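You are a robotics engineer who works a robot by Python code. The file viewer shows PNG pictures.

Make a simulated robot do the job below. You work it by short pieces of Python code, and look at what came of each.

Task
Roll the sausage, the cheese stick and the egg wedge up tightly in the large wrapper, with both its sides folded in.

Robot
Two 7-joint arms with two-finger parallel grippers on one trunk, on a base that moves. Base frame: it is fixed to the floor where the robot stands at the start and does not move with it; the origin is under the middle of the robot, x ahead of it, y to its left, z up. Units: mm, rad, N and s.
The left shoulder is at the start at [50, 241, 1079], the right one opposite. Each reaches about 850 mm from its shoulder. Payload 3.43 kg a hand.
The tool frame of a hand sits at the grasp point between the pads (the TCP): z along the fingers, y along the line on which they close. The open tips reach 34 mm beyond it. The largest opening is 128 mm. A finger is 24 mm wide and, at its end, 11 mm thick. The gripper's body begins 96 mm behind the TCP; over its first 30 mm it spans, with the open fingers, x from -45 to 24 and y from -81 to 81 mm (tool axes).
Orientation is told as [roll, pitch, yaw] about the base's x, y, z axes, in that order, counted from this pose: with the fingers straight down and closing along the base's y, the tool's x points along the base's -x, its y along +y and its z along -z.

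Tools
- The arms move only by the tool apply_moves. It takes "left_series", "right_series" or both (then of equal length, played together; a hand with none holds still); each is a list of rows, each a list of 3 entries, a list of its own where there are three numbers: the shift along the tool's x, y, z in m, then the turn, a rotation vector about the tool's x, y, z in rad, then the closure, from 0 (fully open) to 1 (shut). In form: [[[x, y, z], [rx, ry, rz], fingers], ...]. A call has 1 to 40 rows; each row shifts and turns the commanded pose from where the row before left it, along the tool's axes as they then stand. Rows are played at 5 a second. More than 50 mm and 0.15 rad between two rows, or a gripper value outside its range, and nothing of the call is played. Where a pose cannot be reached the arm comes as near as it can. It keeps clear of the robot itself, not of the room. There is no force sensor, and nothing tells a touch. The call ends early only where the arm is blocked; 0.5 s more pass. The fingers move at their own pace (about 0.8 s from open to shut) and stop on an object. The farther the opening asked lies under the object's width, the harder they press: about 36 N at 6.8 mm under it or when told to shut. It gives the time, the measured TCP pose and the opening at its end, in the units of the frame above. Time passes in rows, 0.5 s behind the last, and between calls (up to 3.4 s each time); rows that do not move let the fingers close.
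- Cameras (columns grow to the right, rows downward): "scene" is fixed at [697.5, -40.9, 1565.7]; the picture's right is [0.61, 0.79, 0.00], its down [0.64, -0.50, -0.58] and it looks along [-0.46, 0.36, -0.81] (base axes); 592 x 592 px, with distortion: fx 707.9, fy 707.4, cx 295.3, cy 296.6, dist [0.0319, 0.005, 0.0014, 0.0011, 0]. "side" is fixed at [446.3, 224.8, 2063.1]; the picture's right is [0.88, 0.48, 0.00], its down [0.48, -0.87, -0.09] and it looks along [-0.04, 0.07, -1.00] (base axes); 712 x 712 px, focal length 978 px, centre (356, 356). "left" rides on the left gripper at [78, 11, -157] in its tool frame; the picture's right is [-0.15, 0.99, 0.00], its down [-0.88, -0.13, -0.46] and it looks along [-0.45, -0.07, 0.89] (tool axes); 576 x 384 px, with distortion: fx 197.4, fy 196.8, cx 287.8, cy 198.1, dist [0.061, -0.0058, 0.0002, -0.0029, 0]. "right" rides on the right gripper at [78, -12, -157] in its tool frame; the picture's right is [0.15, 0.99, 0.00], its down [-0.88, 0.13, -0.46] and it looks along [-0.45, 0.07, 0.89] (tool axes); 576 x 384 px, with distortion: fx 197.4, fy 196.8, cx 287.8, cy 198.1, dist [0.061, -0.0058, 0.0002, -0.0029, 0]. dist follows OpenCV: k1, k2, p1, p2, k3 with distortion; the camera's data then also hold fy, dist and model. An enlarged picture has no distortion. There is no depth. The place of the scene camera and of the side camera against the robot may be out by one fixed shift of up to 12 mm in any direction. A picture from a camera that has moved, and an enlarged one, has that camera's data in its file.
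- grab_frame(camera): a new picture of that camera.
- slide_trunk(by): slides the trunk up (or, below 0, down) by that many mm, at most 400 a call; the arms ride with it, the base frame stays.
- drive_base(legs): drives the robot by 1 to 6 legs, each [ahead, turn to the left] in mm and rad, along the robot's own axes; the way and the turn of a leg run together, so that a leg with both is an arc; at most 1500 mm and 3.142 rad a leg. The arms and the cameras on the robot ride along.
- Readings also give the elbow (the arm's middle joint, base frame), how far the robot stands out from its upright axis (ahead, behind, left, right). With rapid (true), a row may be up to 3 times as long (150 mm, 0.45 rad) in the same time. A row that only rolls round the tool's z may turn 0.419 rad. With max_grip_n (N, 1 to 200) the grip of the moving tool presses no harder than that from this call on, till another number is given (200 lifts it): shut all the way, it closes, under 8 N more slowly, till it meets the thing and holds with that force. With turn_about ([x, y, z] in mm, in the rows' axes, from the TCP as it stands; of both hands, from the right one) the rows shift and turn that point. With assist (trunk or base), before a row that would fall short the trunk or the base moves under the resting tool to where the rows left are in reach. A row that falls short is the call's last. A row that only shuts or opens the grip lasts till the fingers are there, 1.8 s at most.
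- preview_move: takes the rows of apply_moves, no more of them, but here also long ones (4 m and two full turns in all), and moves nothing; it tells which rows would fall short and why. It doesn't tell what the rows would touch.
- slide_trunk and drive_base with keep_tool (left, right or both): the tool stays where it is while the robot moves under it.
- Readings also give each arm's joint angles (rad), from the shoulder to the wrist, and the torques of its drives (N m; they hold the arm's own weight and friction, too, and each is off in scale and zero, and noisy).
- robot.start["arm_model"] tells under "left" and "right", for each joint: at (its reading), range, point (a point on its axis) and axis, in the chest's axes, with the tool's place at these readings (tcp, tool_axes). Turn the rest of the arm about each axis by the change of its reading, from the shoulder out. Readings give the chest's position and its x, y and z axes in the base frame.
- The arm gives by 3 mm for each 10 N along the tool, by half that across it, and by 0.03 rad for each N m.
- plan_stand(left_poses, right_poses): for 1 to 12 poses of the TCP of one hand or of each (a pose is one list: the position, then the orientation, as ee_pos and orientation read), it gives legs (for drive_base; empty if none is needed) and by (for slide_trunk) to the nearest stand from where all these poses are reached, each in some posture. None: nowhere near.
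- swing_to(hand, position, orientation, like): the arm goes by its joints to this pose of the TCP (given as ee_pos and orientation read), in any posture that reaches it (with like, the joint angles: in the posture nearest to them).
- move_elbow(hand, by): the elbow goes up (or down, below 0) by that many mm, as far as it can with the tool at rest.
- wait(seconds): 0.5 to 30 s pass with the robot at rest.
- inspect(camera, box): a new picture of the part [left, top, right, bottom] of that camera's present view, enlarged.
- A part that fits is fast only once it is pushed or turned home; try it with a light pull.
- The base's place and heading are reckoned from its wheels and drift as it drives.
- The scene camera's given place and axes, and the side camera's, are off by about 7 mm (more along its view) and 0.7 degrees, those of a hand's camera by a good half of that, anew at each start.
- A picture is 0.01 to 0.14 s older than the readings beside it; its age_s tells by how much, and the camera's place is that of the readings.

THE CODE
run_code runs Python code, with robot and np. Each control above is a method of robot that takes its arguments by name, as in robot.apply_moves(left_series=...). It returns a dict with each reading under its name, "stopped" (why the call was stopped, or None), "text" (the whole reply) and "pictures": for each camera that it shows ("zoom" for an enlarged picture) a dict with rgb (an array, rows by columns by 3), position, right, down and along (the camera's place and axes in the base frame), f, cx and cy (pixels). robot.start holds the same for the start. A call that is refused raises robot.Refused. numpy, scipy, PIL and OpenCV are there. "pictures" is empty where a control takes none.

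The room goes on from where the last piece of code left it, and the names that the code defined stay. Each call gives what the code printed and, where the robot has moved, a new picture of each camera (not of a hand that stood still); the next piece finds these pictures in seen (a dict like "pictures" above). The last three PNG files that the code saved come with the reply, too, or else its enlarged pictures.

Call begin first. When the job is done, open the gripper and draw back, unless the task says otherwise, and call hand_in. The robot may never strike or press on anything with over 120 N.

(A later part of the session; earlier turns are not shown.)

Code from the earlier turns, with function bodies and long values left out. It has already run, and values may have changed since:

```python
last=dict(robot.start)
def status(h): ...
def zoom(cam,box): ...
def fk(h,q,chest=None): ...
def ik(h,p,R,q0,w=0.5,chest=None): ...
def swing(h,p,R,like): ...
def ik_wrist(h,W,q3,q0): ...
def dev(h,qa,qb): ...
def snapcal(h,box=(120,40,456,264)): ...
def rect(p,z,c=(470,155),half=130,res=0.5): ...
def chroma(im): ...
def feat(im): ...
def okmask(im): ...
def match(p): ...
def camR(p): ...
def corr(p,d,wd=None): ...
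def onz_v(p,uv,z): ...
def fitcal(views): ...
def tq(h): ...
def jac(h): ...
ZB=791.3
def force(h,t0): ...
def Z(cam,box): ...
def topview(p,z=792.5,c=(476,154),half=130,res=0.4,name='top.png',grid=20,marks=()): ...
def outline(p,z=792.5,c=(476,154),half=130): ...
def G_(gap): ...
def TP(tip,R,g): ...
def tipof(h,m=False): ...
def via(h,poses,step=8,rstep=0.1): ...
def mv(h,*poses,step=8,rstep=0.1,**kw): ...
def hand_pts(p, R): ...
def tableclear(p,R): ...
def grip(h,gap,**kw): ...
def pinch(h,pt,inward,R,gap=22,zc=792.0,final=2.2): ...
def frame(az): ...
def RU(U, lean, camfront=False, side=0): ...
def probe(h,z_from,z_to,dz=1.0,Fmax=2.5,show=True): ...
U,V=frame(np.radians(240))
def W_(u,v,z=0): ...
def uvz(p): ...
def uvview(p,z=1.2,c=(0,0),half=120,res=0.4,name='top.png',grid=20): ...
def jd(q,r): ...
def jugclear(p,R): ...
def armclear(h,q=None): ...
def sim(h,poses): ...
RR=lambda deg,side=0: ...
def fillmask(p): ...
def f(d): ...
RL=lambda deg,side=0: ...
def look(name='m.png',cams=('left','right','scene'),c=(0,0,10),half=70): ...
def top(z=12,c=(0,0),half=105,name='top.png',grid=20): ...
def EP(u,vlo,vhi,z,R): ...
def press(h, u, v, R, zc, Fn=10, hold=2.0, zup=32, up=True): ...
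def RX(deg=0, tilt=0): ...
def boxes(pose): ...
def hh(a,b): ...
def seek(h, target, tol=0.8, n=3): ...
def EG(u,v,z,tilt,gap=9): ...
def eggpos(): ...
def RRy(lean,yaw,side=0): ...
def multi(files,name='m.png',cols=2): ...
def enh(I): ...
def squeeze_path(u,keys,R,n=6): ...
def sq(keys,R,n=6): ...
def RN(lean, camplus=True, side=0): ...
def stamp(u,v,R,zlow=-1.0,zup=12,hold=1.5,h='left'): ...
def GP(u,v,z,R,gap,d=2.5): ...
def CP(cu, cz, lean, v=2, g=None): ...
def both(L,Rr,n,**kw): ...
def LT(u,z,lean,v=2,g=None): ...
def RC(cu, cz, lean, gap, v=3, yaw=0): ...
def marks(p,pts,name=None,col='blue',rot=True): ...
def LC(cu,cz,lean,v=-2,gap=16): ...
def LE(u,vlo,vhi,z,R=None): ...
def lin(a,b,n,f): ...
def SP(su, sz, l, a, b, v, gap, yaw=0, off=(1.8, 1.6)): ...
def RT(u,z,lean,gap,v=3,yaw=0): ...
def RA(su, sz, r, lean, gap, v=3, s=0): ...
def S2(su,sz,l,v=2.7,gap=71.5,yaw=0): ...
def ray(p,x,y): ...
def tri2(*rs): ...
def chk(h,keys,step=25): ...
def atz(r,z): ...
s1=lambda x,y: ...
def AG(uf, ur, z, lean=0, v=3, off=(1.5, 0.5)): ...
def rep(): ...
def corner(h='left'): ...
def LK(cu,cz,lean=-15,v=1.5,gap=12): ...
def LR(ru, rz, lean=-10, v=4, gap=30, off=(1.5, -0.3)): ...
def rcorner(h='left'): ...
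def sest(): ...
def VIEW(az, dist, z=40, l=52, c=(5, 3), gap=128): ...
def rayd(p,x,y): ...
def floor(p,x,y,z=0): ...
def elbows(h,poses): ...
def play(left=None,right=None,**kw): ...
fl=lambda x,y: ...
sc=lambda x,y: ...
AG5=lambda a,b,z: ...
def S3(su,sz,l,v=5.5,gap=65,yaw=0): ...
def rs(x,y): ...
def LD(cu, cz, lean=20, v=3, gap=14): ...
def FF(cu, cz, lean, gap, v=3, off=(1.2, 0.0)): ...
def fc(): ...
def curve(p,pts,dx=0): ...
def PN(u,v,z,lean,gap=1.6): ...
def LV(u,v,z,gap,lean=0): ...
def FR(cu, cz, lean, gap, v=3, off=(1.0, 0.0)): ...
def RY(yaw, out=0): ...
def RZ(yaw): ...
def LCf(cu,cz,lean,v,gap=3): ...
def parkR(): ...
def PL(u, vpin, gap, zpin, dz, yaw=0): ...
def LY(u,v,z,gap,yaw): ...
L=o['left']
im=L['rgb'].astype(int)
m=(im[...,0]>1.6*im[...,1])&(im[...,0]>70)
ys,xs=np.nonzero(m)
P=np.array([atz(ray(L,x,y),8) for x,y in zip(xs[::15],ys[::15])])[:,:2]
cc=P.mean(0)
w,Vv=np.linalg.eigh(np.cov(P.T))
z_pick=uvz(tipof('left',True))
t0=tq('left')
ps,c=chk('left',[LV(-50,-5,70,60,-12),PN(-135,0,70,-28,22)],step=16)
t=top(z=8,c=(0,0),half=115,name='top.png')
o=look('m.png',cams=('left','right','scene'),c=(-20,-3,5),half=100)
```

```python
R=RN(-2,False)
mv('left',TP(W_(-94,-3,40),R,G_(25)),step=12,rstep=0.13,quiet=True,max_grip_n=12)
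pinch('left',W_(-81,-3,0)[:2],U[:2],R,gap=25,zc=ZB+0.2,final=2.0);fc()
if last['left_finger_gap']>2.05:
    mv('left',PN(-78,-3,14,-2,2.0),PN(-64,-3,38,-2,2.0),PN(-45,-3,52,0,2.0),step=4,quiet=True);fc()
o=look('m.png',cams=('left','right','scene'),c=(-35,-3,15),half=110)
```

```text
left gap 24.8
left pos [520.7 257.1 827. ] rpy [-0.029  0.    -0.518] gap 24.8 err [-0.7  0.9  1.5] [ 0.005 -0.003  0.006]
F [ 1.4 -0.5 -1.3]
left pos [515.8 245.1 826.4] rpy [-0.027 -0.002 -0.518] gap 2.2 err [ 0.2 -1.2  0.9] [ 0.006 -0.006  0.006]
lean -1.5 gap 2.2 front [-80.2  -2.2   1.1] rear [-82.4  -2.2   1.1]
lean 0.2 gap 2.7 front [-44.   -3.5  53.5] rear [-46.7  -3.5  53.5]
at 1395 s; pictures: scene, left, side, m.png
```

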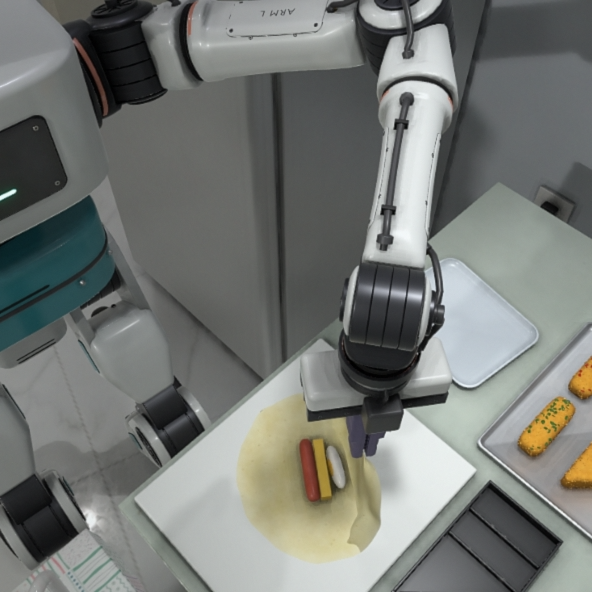

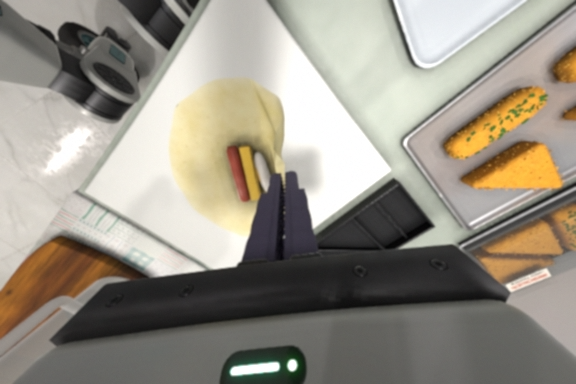

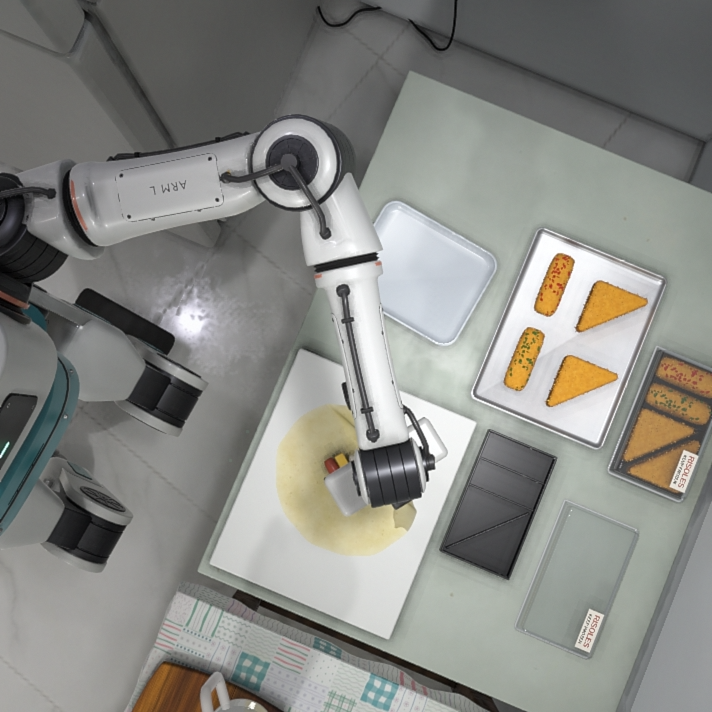

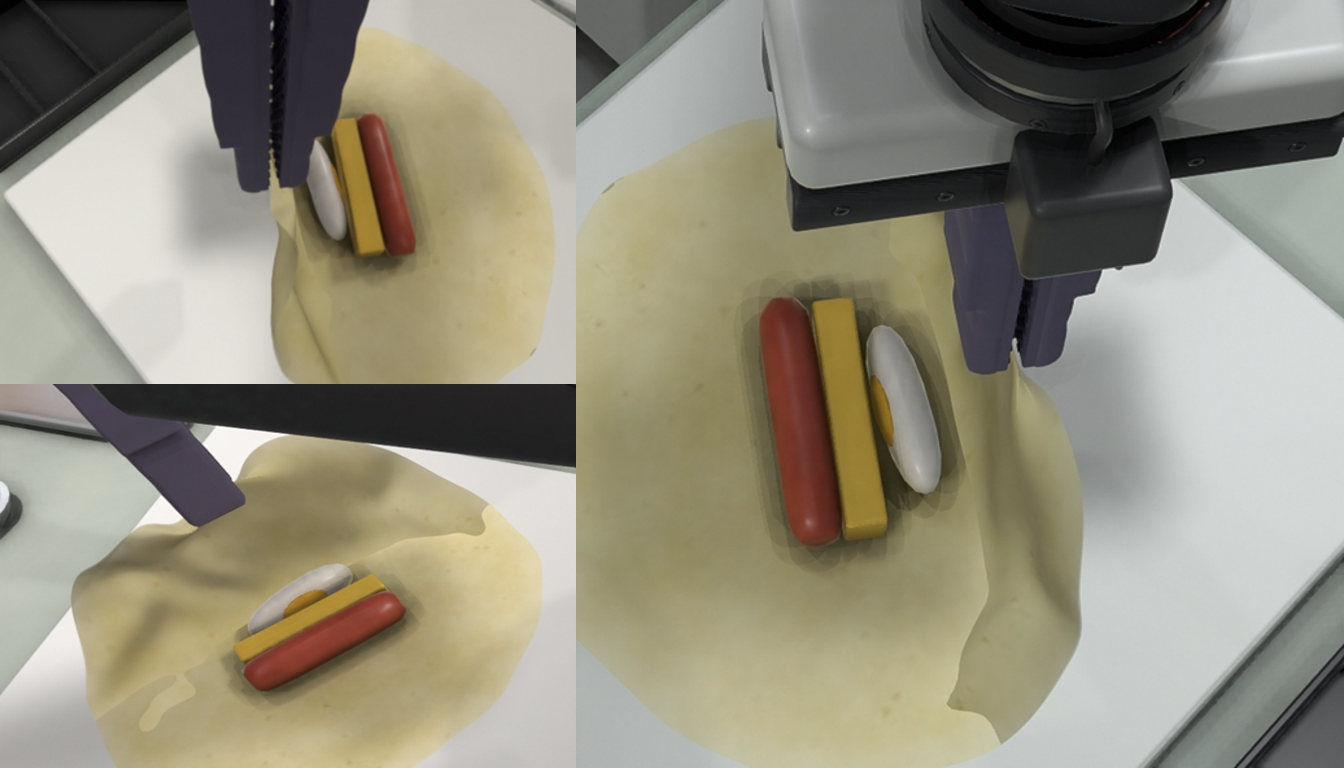

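```python
ps,c=chk('left',[PN(-26,-3,56,8,2.0),PN(-8,-3,52,20,2.0),PN(5,-3,43,32,2.0),PN(13,-3,32,42,2.0)],step=4);print(c)
play(left=ps,quiet=True);fc()
o=look('m.png',cams=('left','right','scene'),c=(-10,-3,15),half=110)
```

```text
(83, 177, 75, 69)
lean 42.3 gap 2.6 front [13.9 -2.2 32.1] rear [12.  -2.2 33.8]
at 1400 s; pictures: scene, left, side, m.png
```

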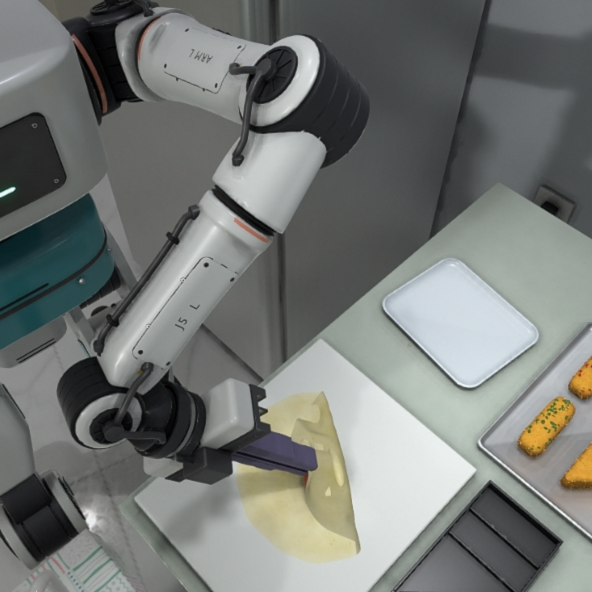

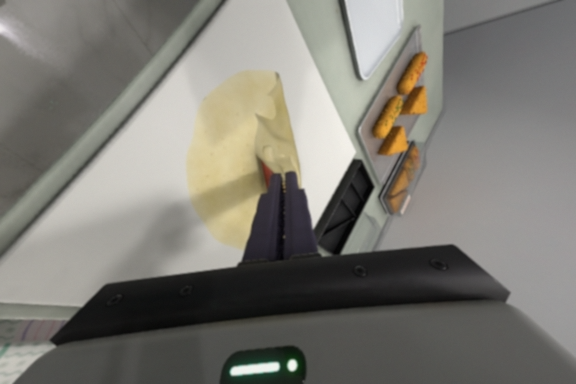

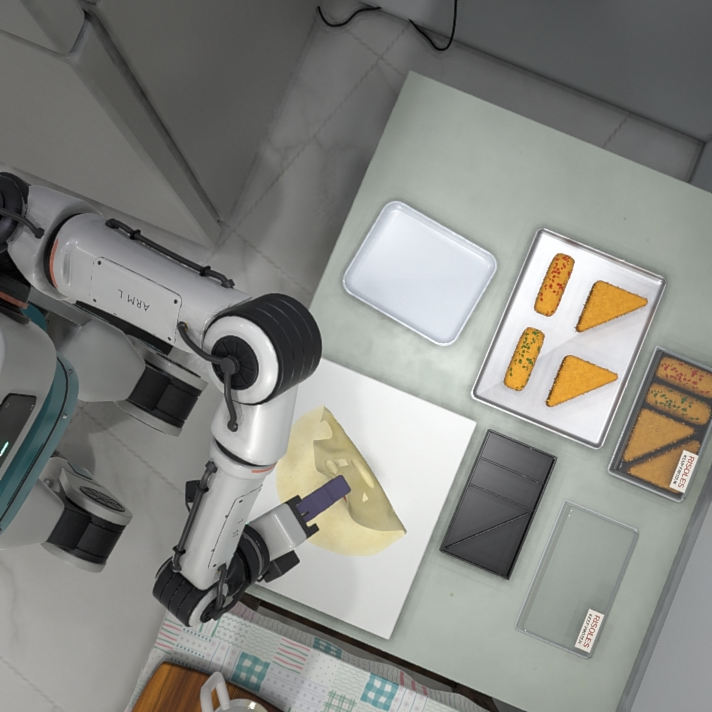

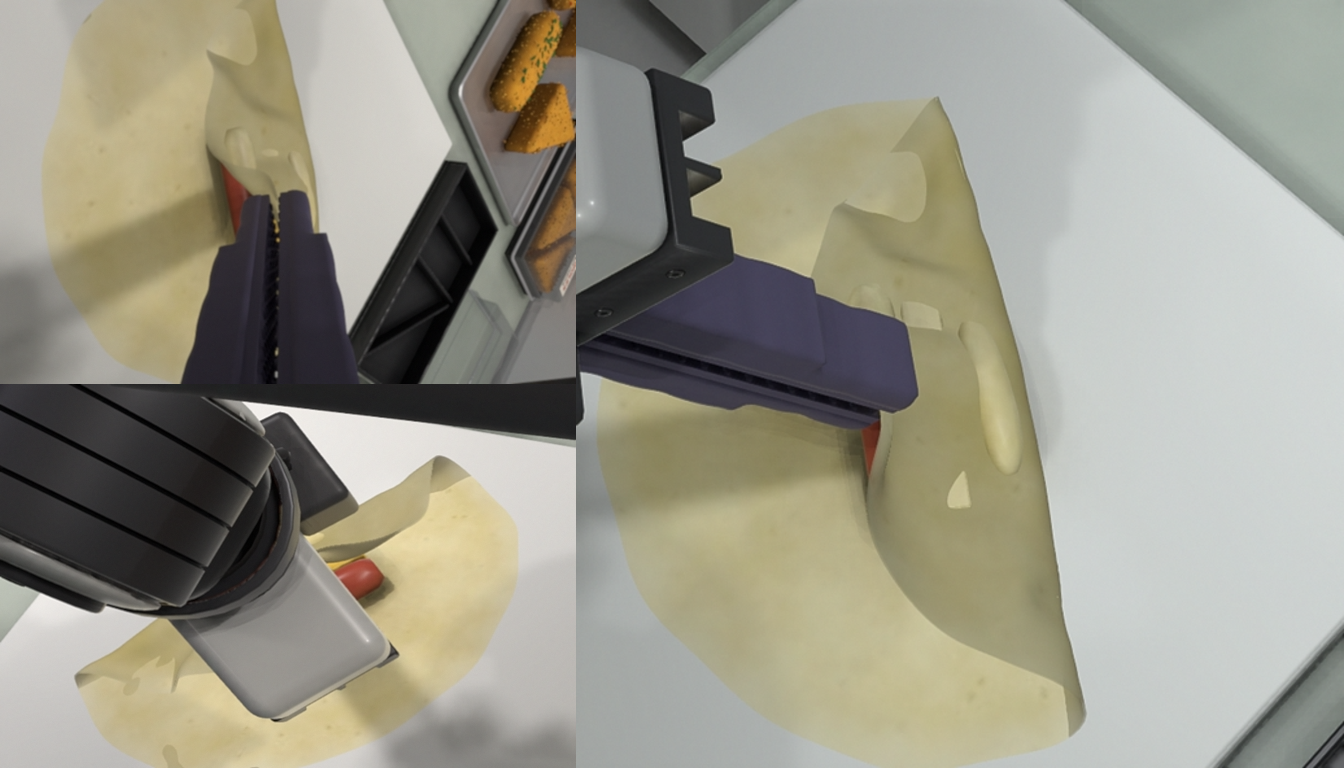

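```python
mv('left',PN(18,-3,27,46,2.0),PN(22,-3,23,48,2.0),step=2,quiet=True);fc()
t=top(z=12,c=(0,0),half=115,name='top.png')
o=look('m.png',cams=('left','right','scene'),c=(-5,-3,15),half=80)
```

```text
lean 48.4 gap 2.6 front [22.  -3.7 20.8] rear [20.3 -3.7 22.8]
at 1402 s; pictures: scene, left, side, top.png, m.png
```

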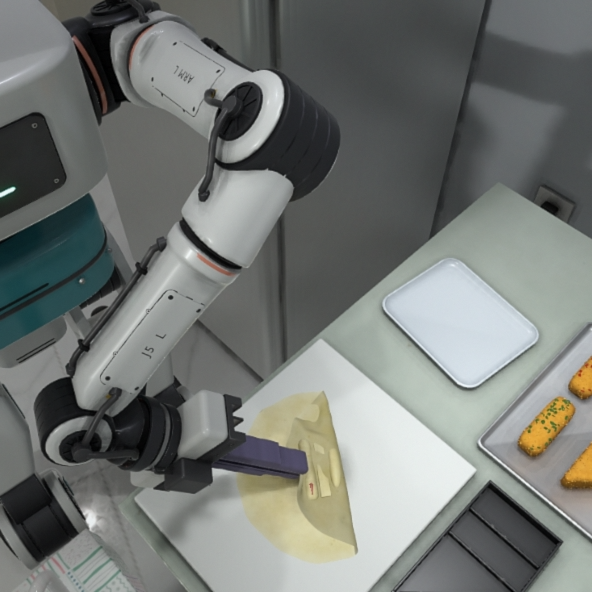

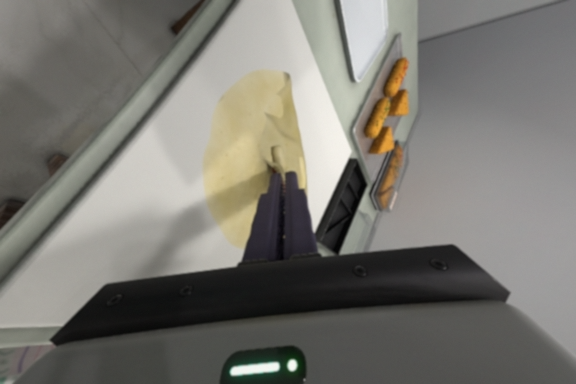

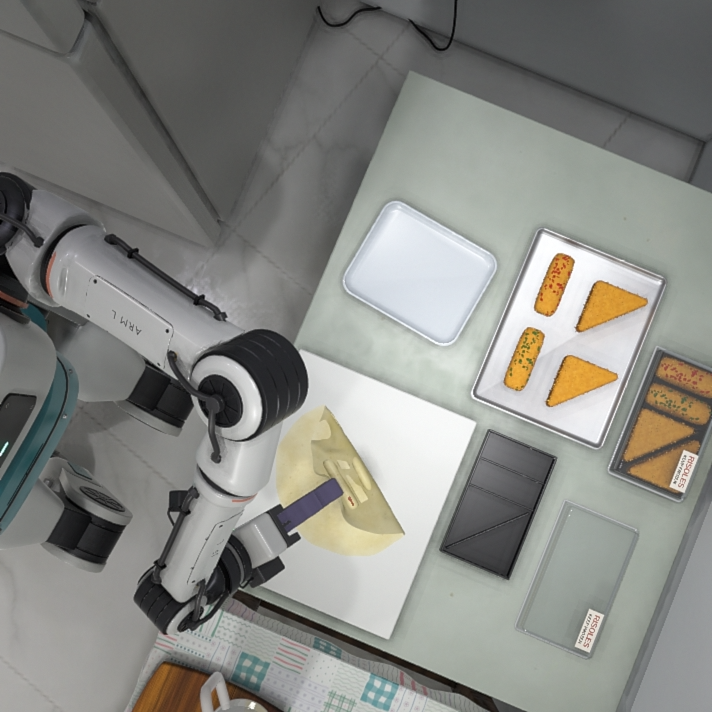

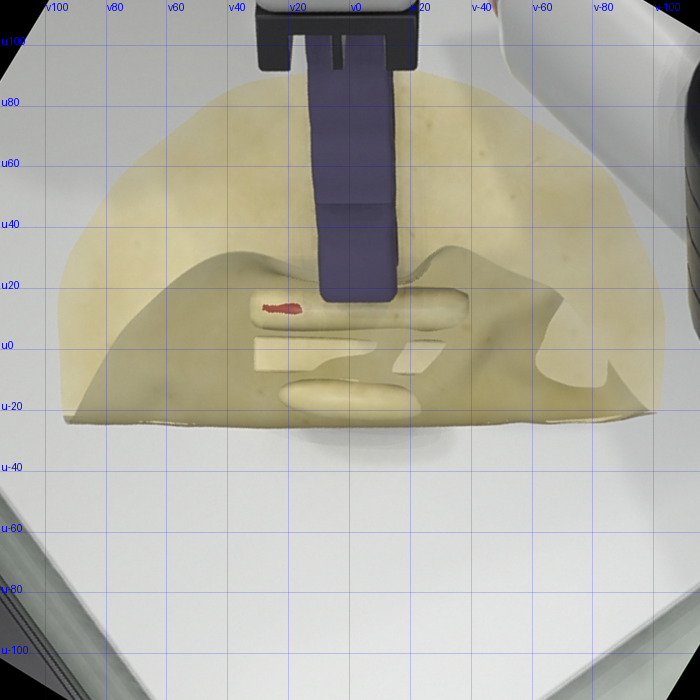

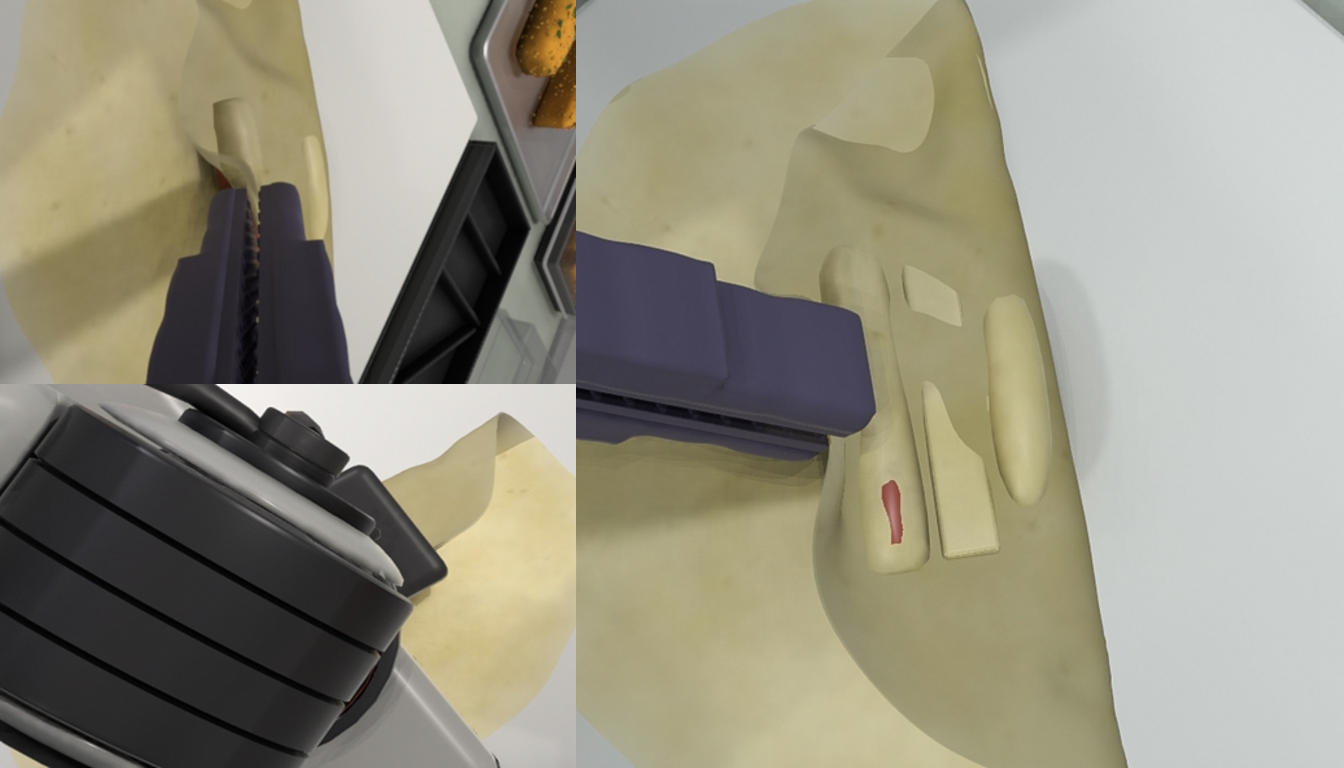

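```python
play(left=[FF(22.5,21,48,g,v=-3) for g in(5,9,13,13)],quiet=True)
mv('left',FF(34,22,48,13,v=-3),FF(48,30,48,13,v=-3),step=3,quiet=True)
ps,c=chk('left',[PN(85,-5,70,40,30)],step=12);print(c);play(left=ps,quiet=True)
t=top(z=12,c=(0,0),half=115,name='top.png')
o=look('m.png',cams=('left','right','scene'),c=(5,-3,12),half=90)
```

```text
(67, 109, 48, 68)
at 1407 s; pictures: scene, left, side, top.png, m.png
```

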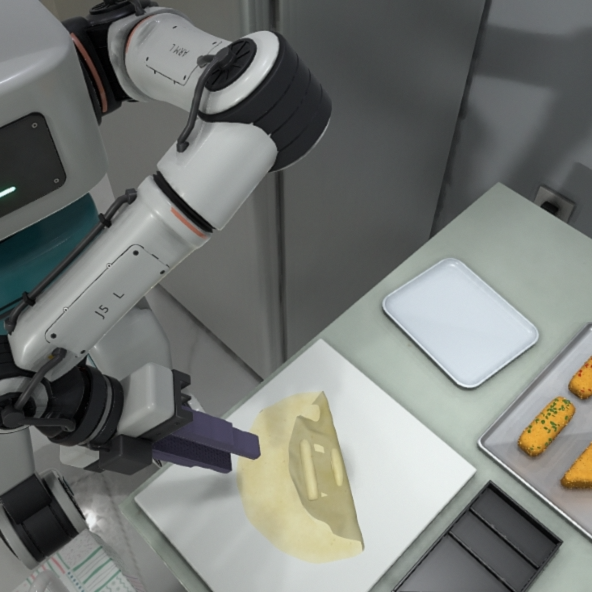

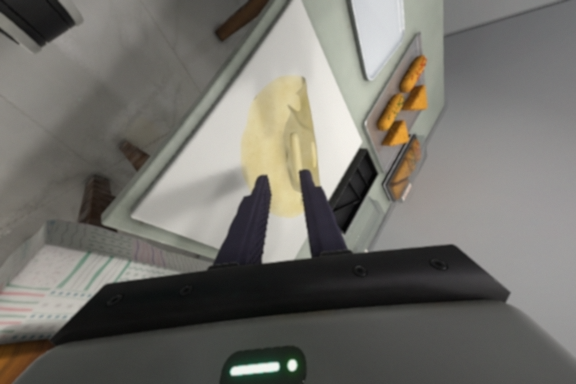

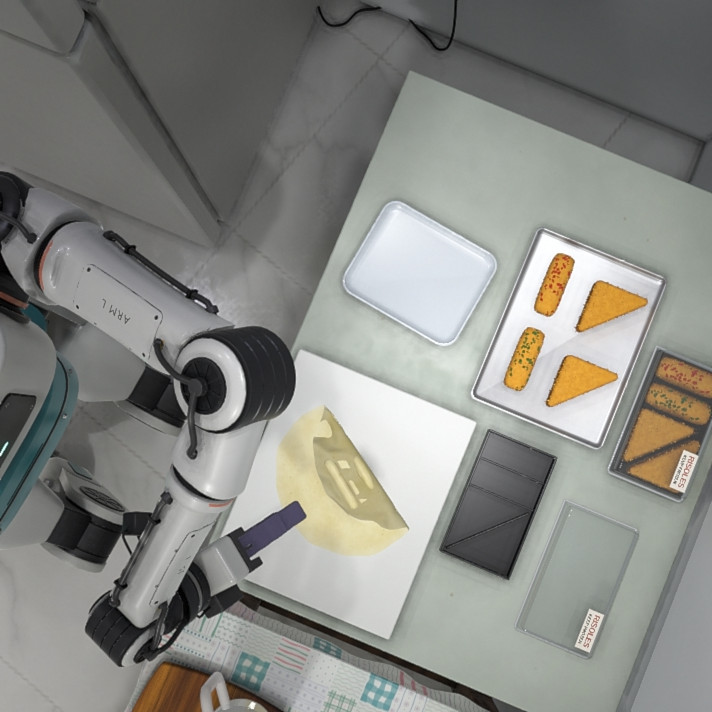

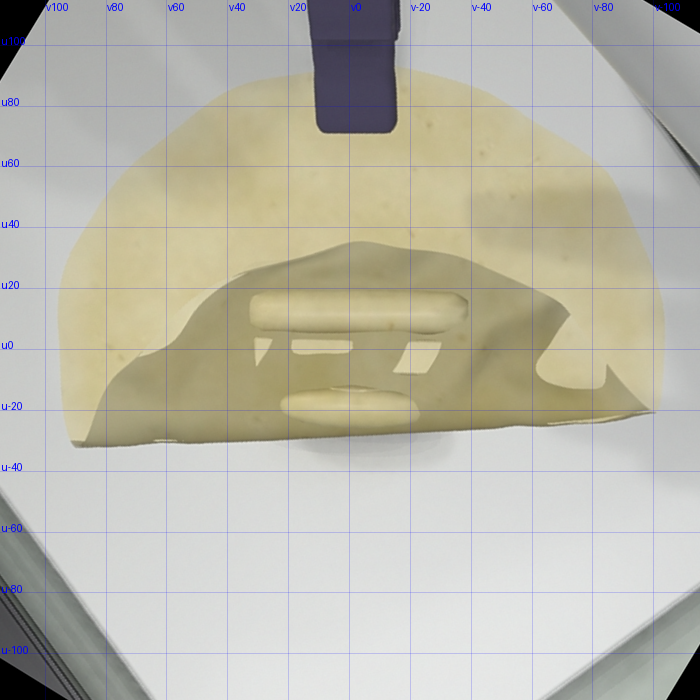

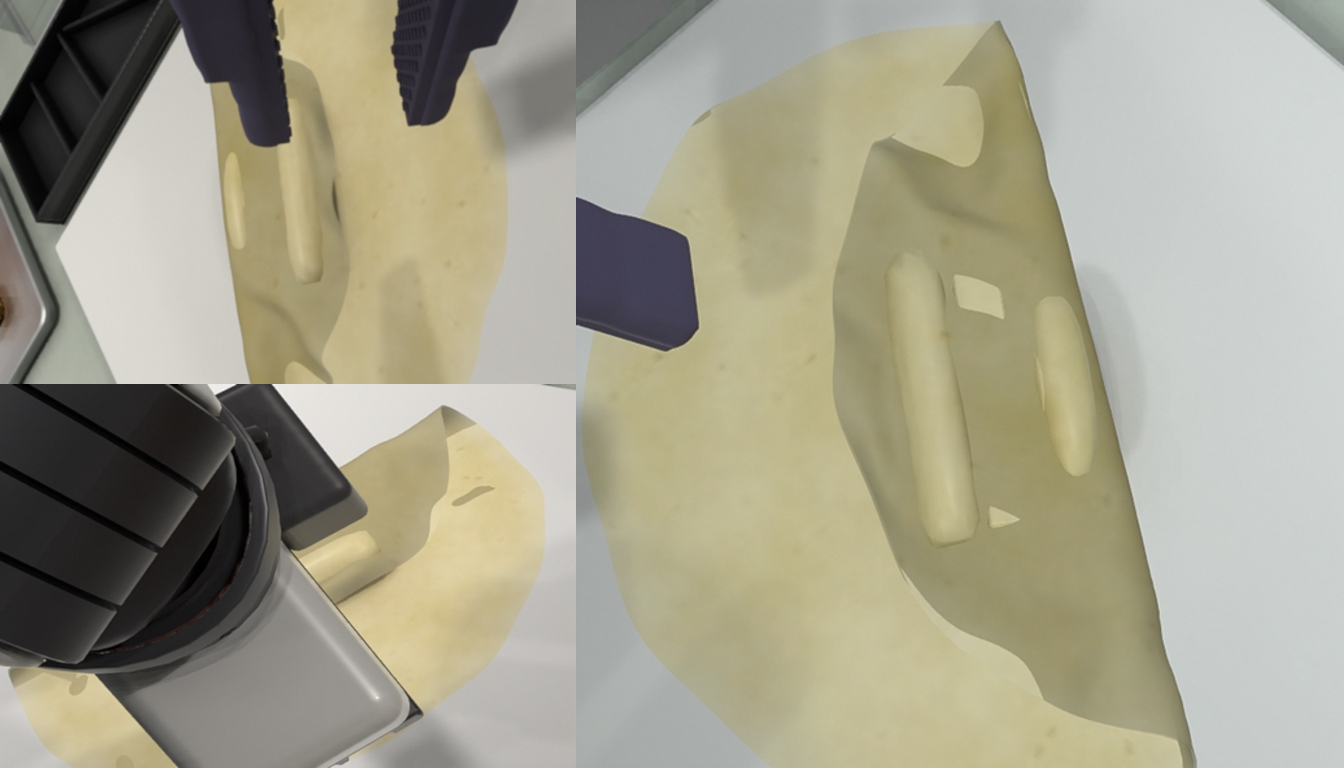

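```python
R=RL(0,-2)
ps,c=chk('left',[PN(50,30,70,15,25),TP(W_(8,89,45),R,G_(25))],step=14);print(c);play(left=ps,quiet=True)
pinch('left',W_(8,77,0)[:2],-V[:2],R,gap=25,zc=ZB+0.0,final=2.0);print(uvz(tipof('left',True)).round(1),last['left_finger_gap'])
def PS(u,v,z,side,gap=2.0,lean=0,yaw=0): return TP(W_(u,v,z),RZ(yaw)@RL(lean,side),G_(gap))
if last['left_finger_gap']>2.05:
    mv('left',PS(8,74,14,-2),PS(9,62,30,0),PS(10,47,39,6),step=4,quiet=True)
print(uvz(tipof('left',True)).round(1),last['left_finger_gap'])
o=look('m.png',cams=('left','right','scene'),c=(5,40,15),half=90)
```

```text
(107, 117, 49, 125)
left gap 25.3
left pos [551.2 121.7 827. ] rpy [-0.039  0.007 -2.091] gap 25.3 err [0.  1.2 1.7] [0.008 0.    0.003]
F [ 0.7 -0.8 -3.2]
left pos [540.7 127.3 827. ] rpy [-0.038  0.006 -2.09 ] gap 1.1 err [-0.5  1.1  1.7] [ 0.007 -0.     0.004]
[ 7.1 76.9  1.7] 1.1
[ 7.1 76.9  1.7] 1.1
at 1418 s; pictures: scene, left, side, m.png
```

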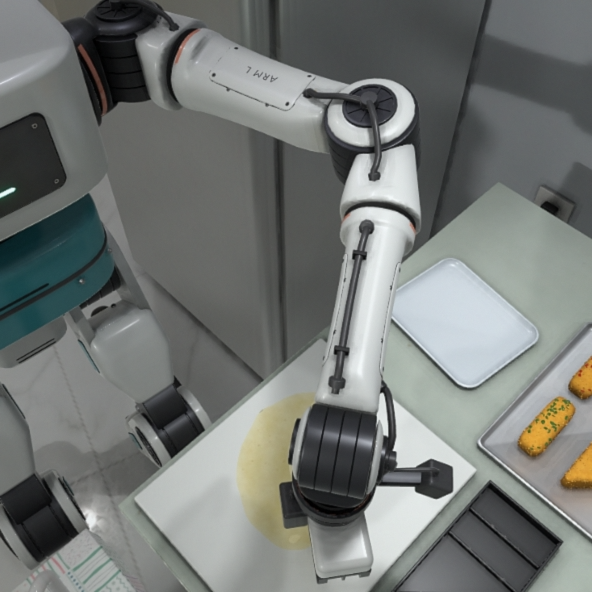

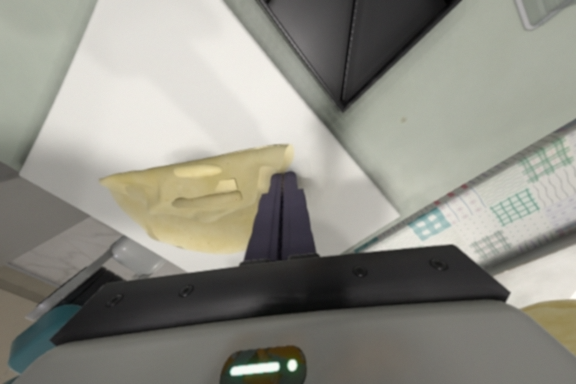

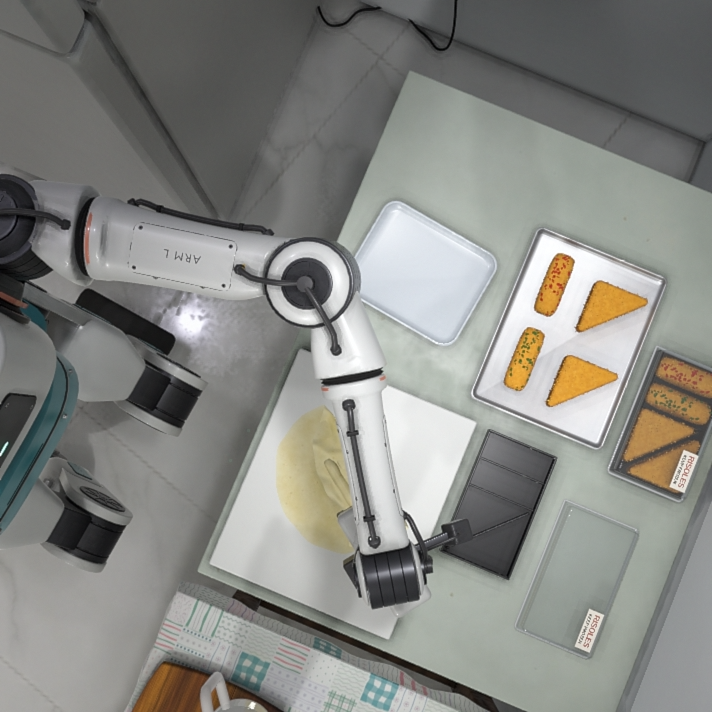

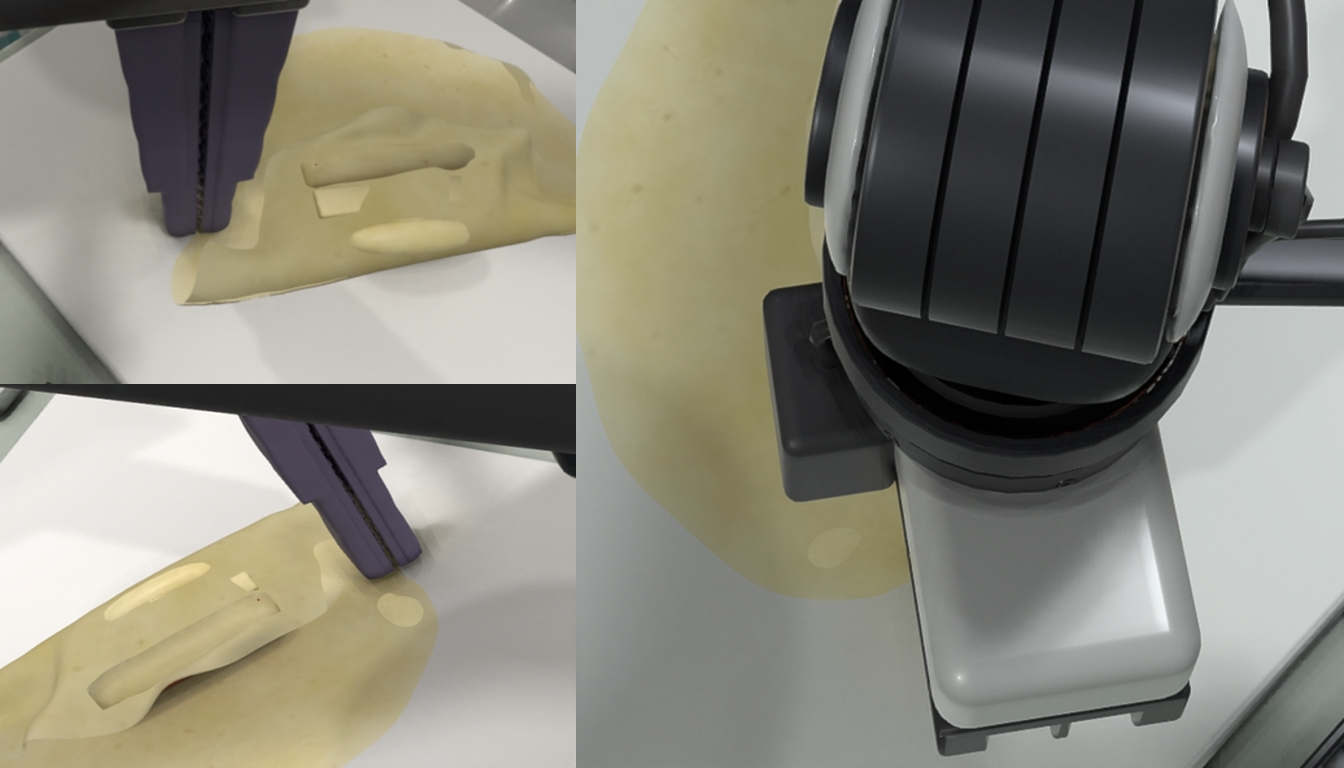

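```python
grip('left',10)
mv('left',PS(8,80,25,0,10),step=5,quiet=True)
ps,c=chk('left',[PS(-50,40,70,0,25,-12),PS(-110,20,75,0,25,-30)],step=14);print(c);play(left=ps,quiet=True)
t=top(z=8,c=(10,0),half=115,name='top.png')
o=look('m.png',cams=('left','right','scene'),c=(5,20,12),half=90)
```

```text
left gap 9.8
(226, 342, 159, 156)
at 1424 s; pictures: scene, left, side, top.png, m.png
```

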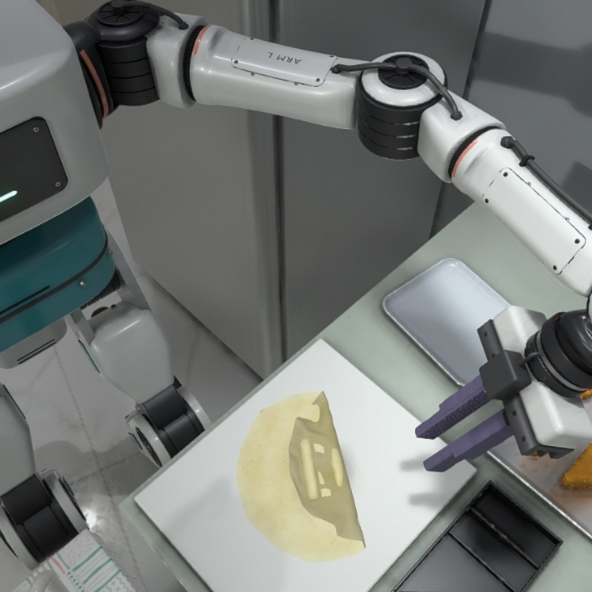

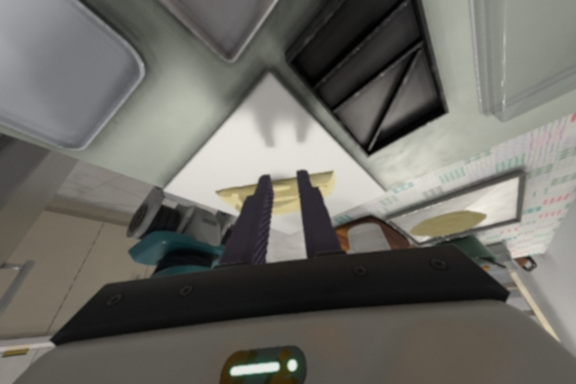

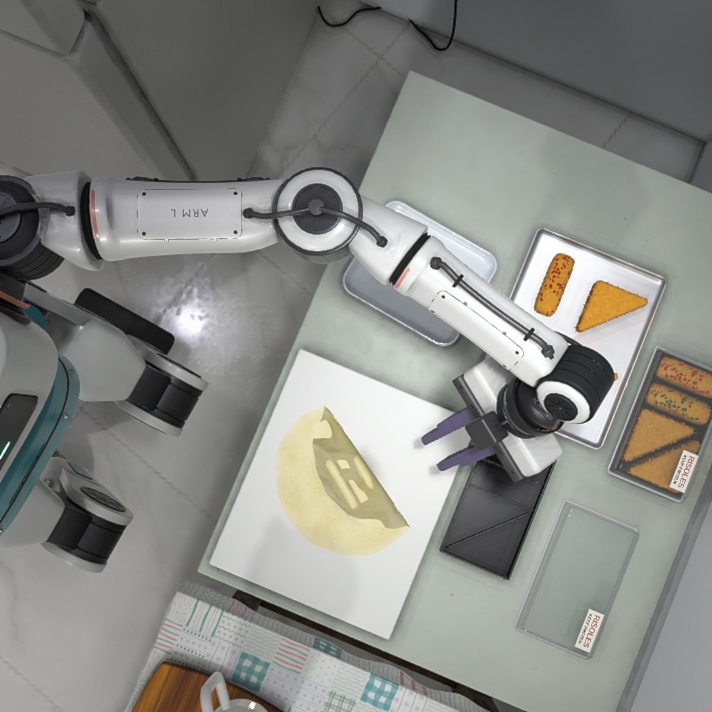

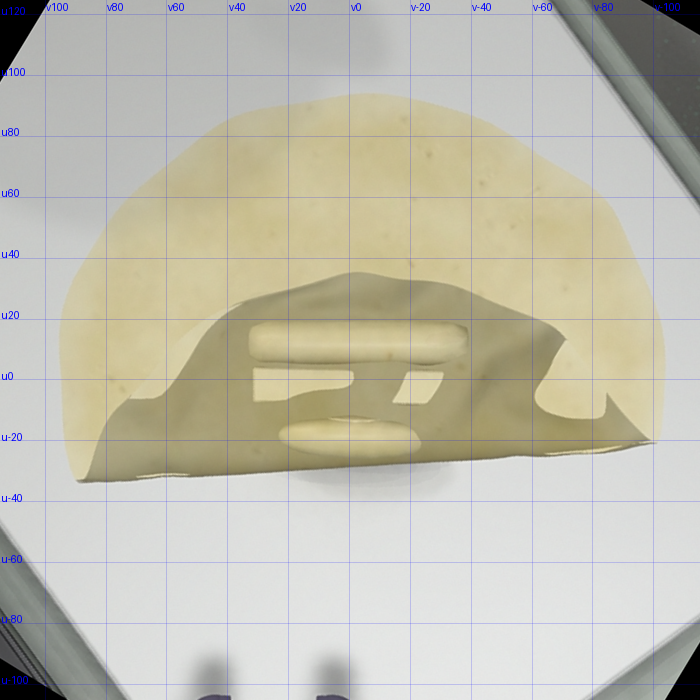

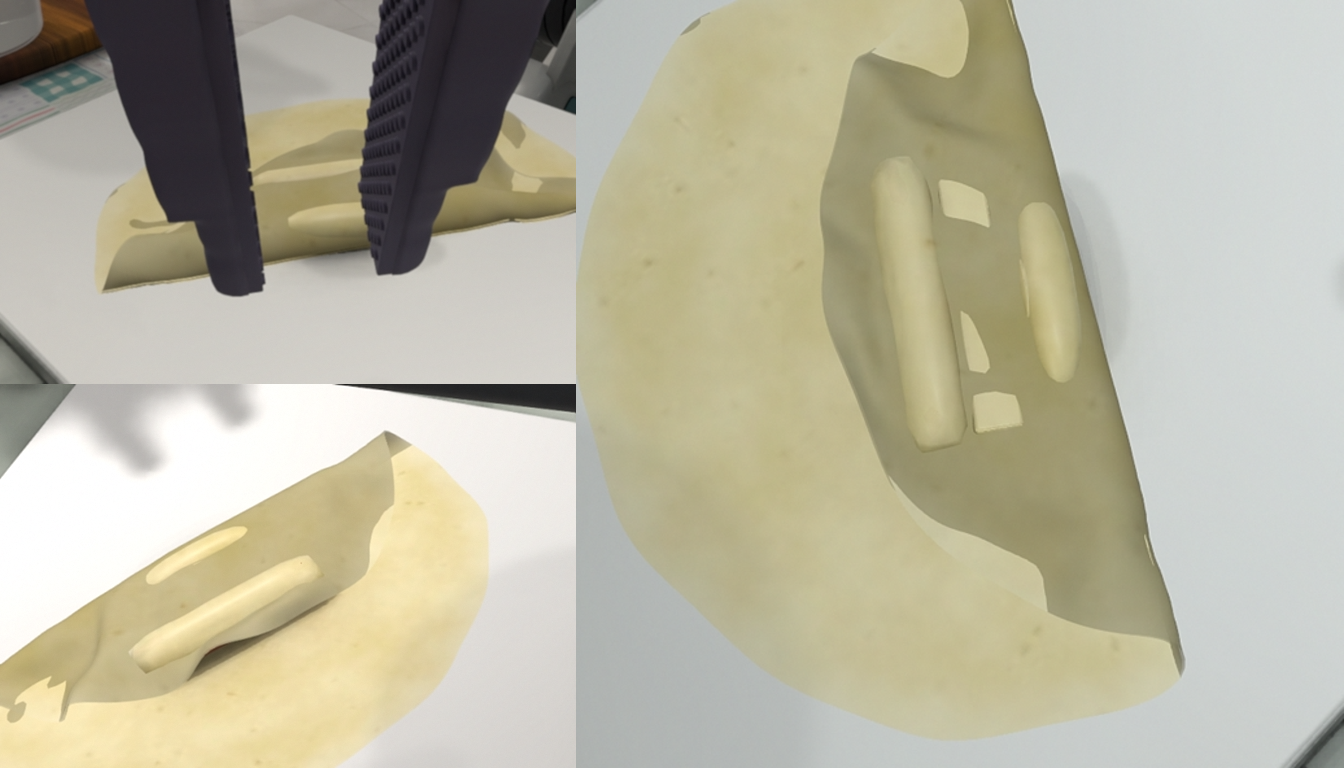

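```python
R=RL(0,0.3)
ps,c=chk('left',[PS(-40,60,65,0,25,-10),TP(W_(10,89,45),R,G_(25))],step=14);print(c);play(left=ps,quiet=True)
pinch('left',W_(10,76,0)[:2],-V[:2],R,gap=26,zc=ZB-0.6,final=2.0);print(uvz(tipof('left',True)).round(1),last['left_finger_gap'])
mv('left',PS(10,75,9,0),step=3,quiet=True);print(last['left_finger_gap'])
o=look('m.png',cams=('left','right','scene'),c=(5,50,10),half=70)
```

```text
(212, 322, 144, 170)
left gap 25.8
left pos [548.9 120.6 826.8] rpy [ 0.002  0.011 -2.091] gap 26.1 err [0.3 0.9 2.1] [ 0.011 -0.003  0.003]
F [ 0.5 -0.4 -3.2]
left pos [538.4 124.3 827.4] rpy [ 0.008  0.009 -2.091] gap 0.0 err [ 0.2 -1.4  2.7] [ 0.006 -0.007  0.003]
[10.8 78.   2.1] 0.0
0.0
at 1432 s; pictures: scene, left, side, m.png
```

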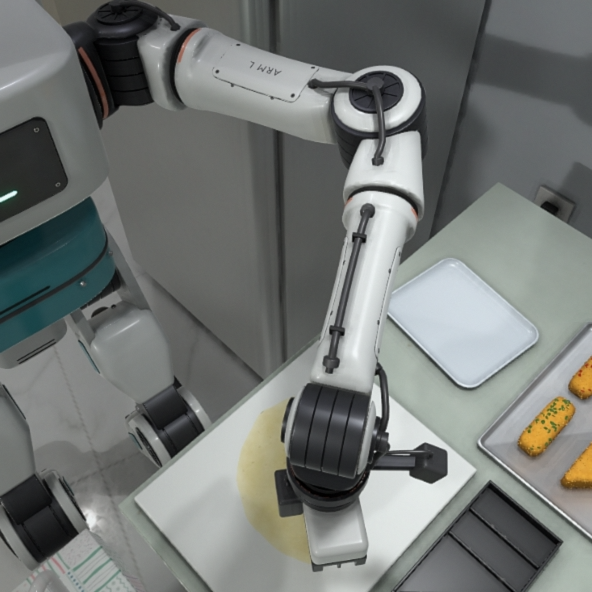

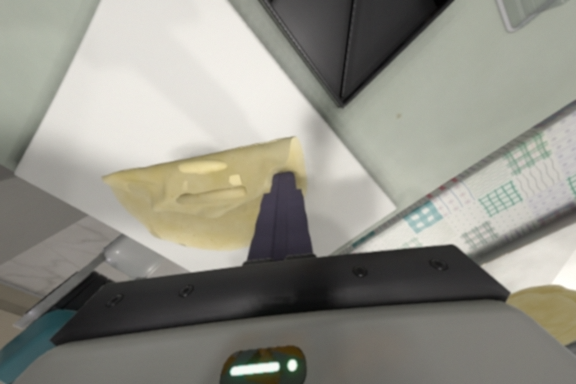

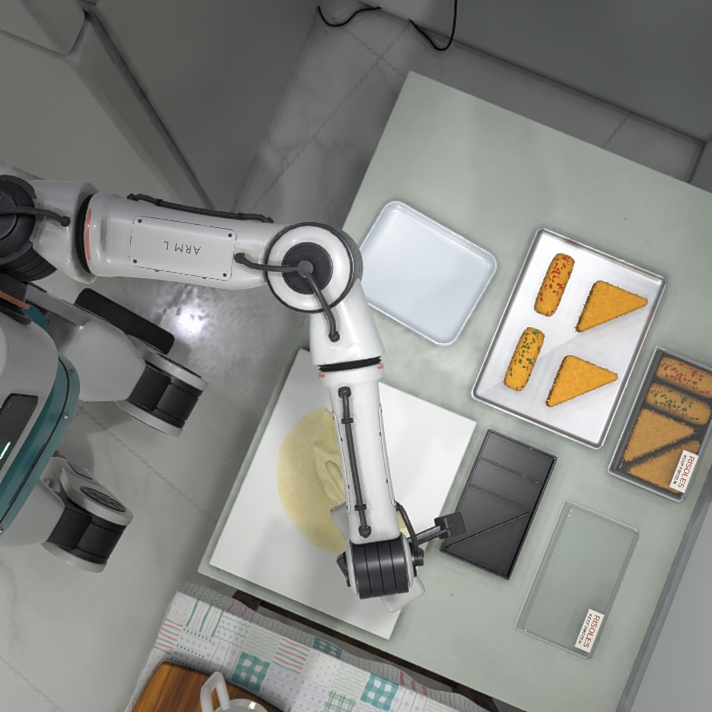

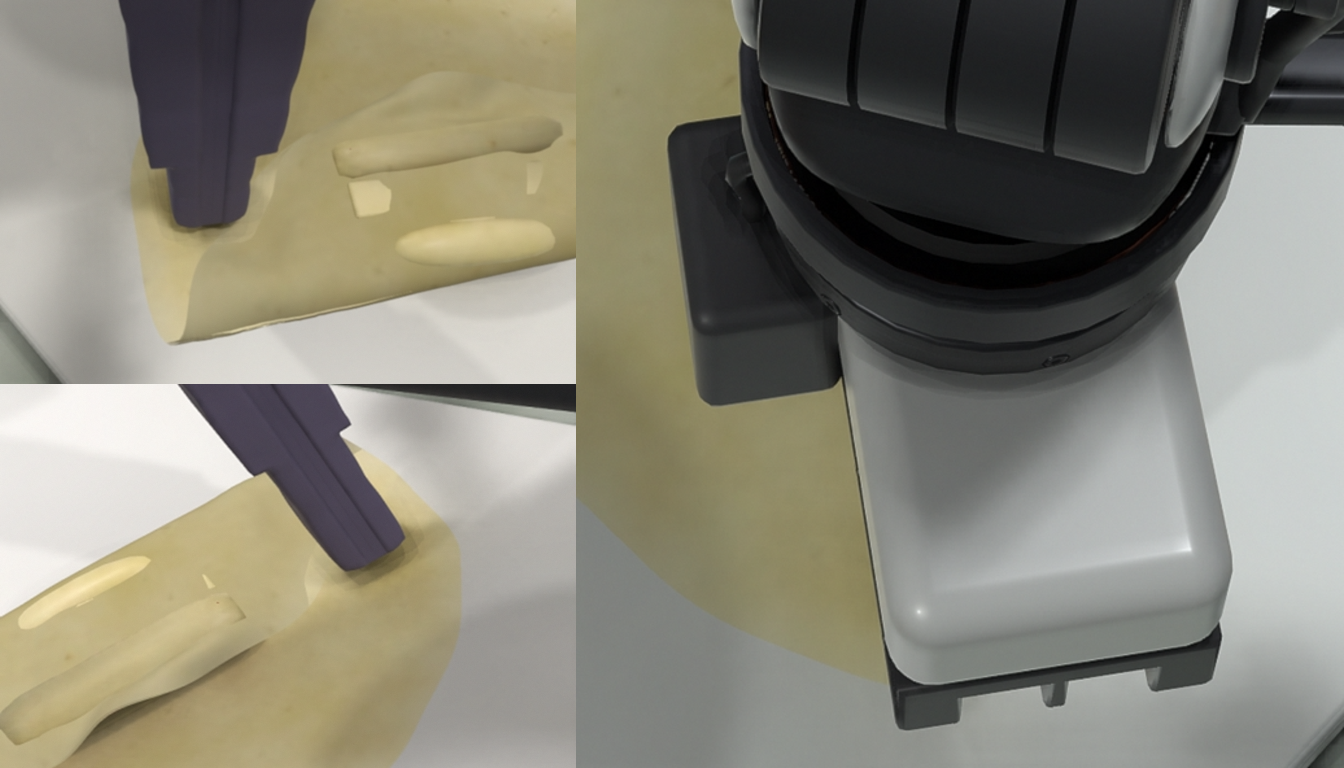

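```python
R=RL(-10,-0.6)
mv('left',TP(W_(16,84,22),R,G_(20)),step=6,quiet=True)
pinch('left',W_(17,75,0)[:2],-V[:2],R,gap=27,zc=ZB+2.3,final=2.0);print(uvz(tipof('left',True)).round(1),last['left_finger_gap'])
mv('left',PS(17,74,11,0,lean=-10),step=3,quiet=True);print(last['left_finger_gap'])
o=look('m.png',cams=('left','right','scene'),c=(5,50,10),half=70)
```

```text
left gap 27.1
left pos [548.7 118.2 829.7] rpy [-0.011 -0.168 -2.09 ] gap 27.0 err [ 0.7 -0.5  2.6] [ 0.006 -0.003  0.002]
F [-0.4  1.1 -3.2]
left pos [537.1 124.2 829.5] rpy [-0.011 -0.169 -2.09 ] gap 2.2 err [-0.1 -0.7  2.4] [ 0.005 -0.002  0.002]
[17.5 76.3  4.7] 2.2
1.9
at 1439 s; pictures: scene, left, side, m.png
```

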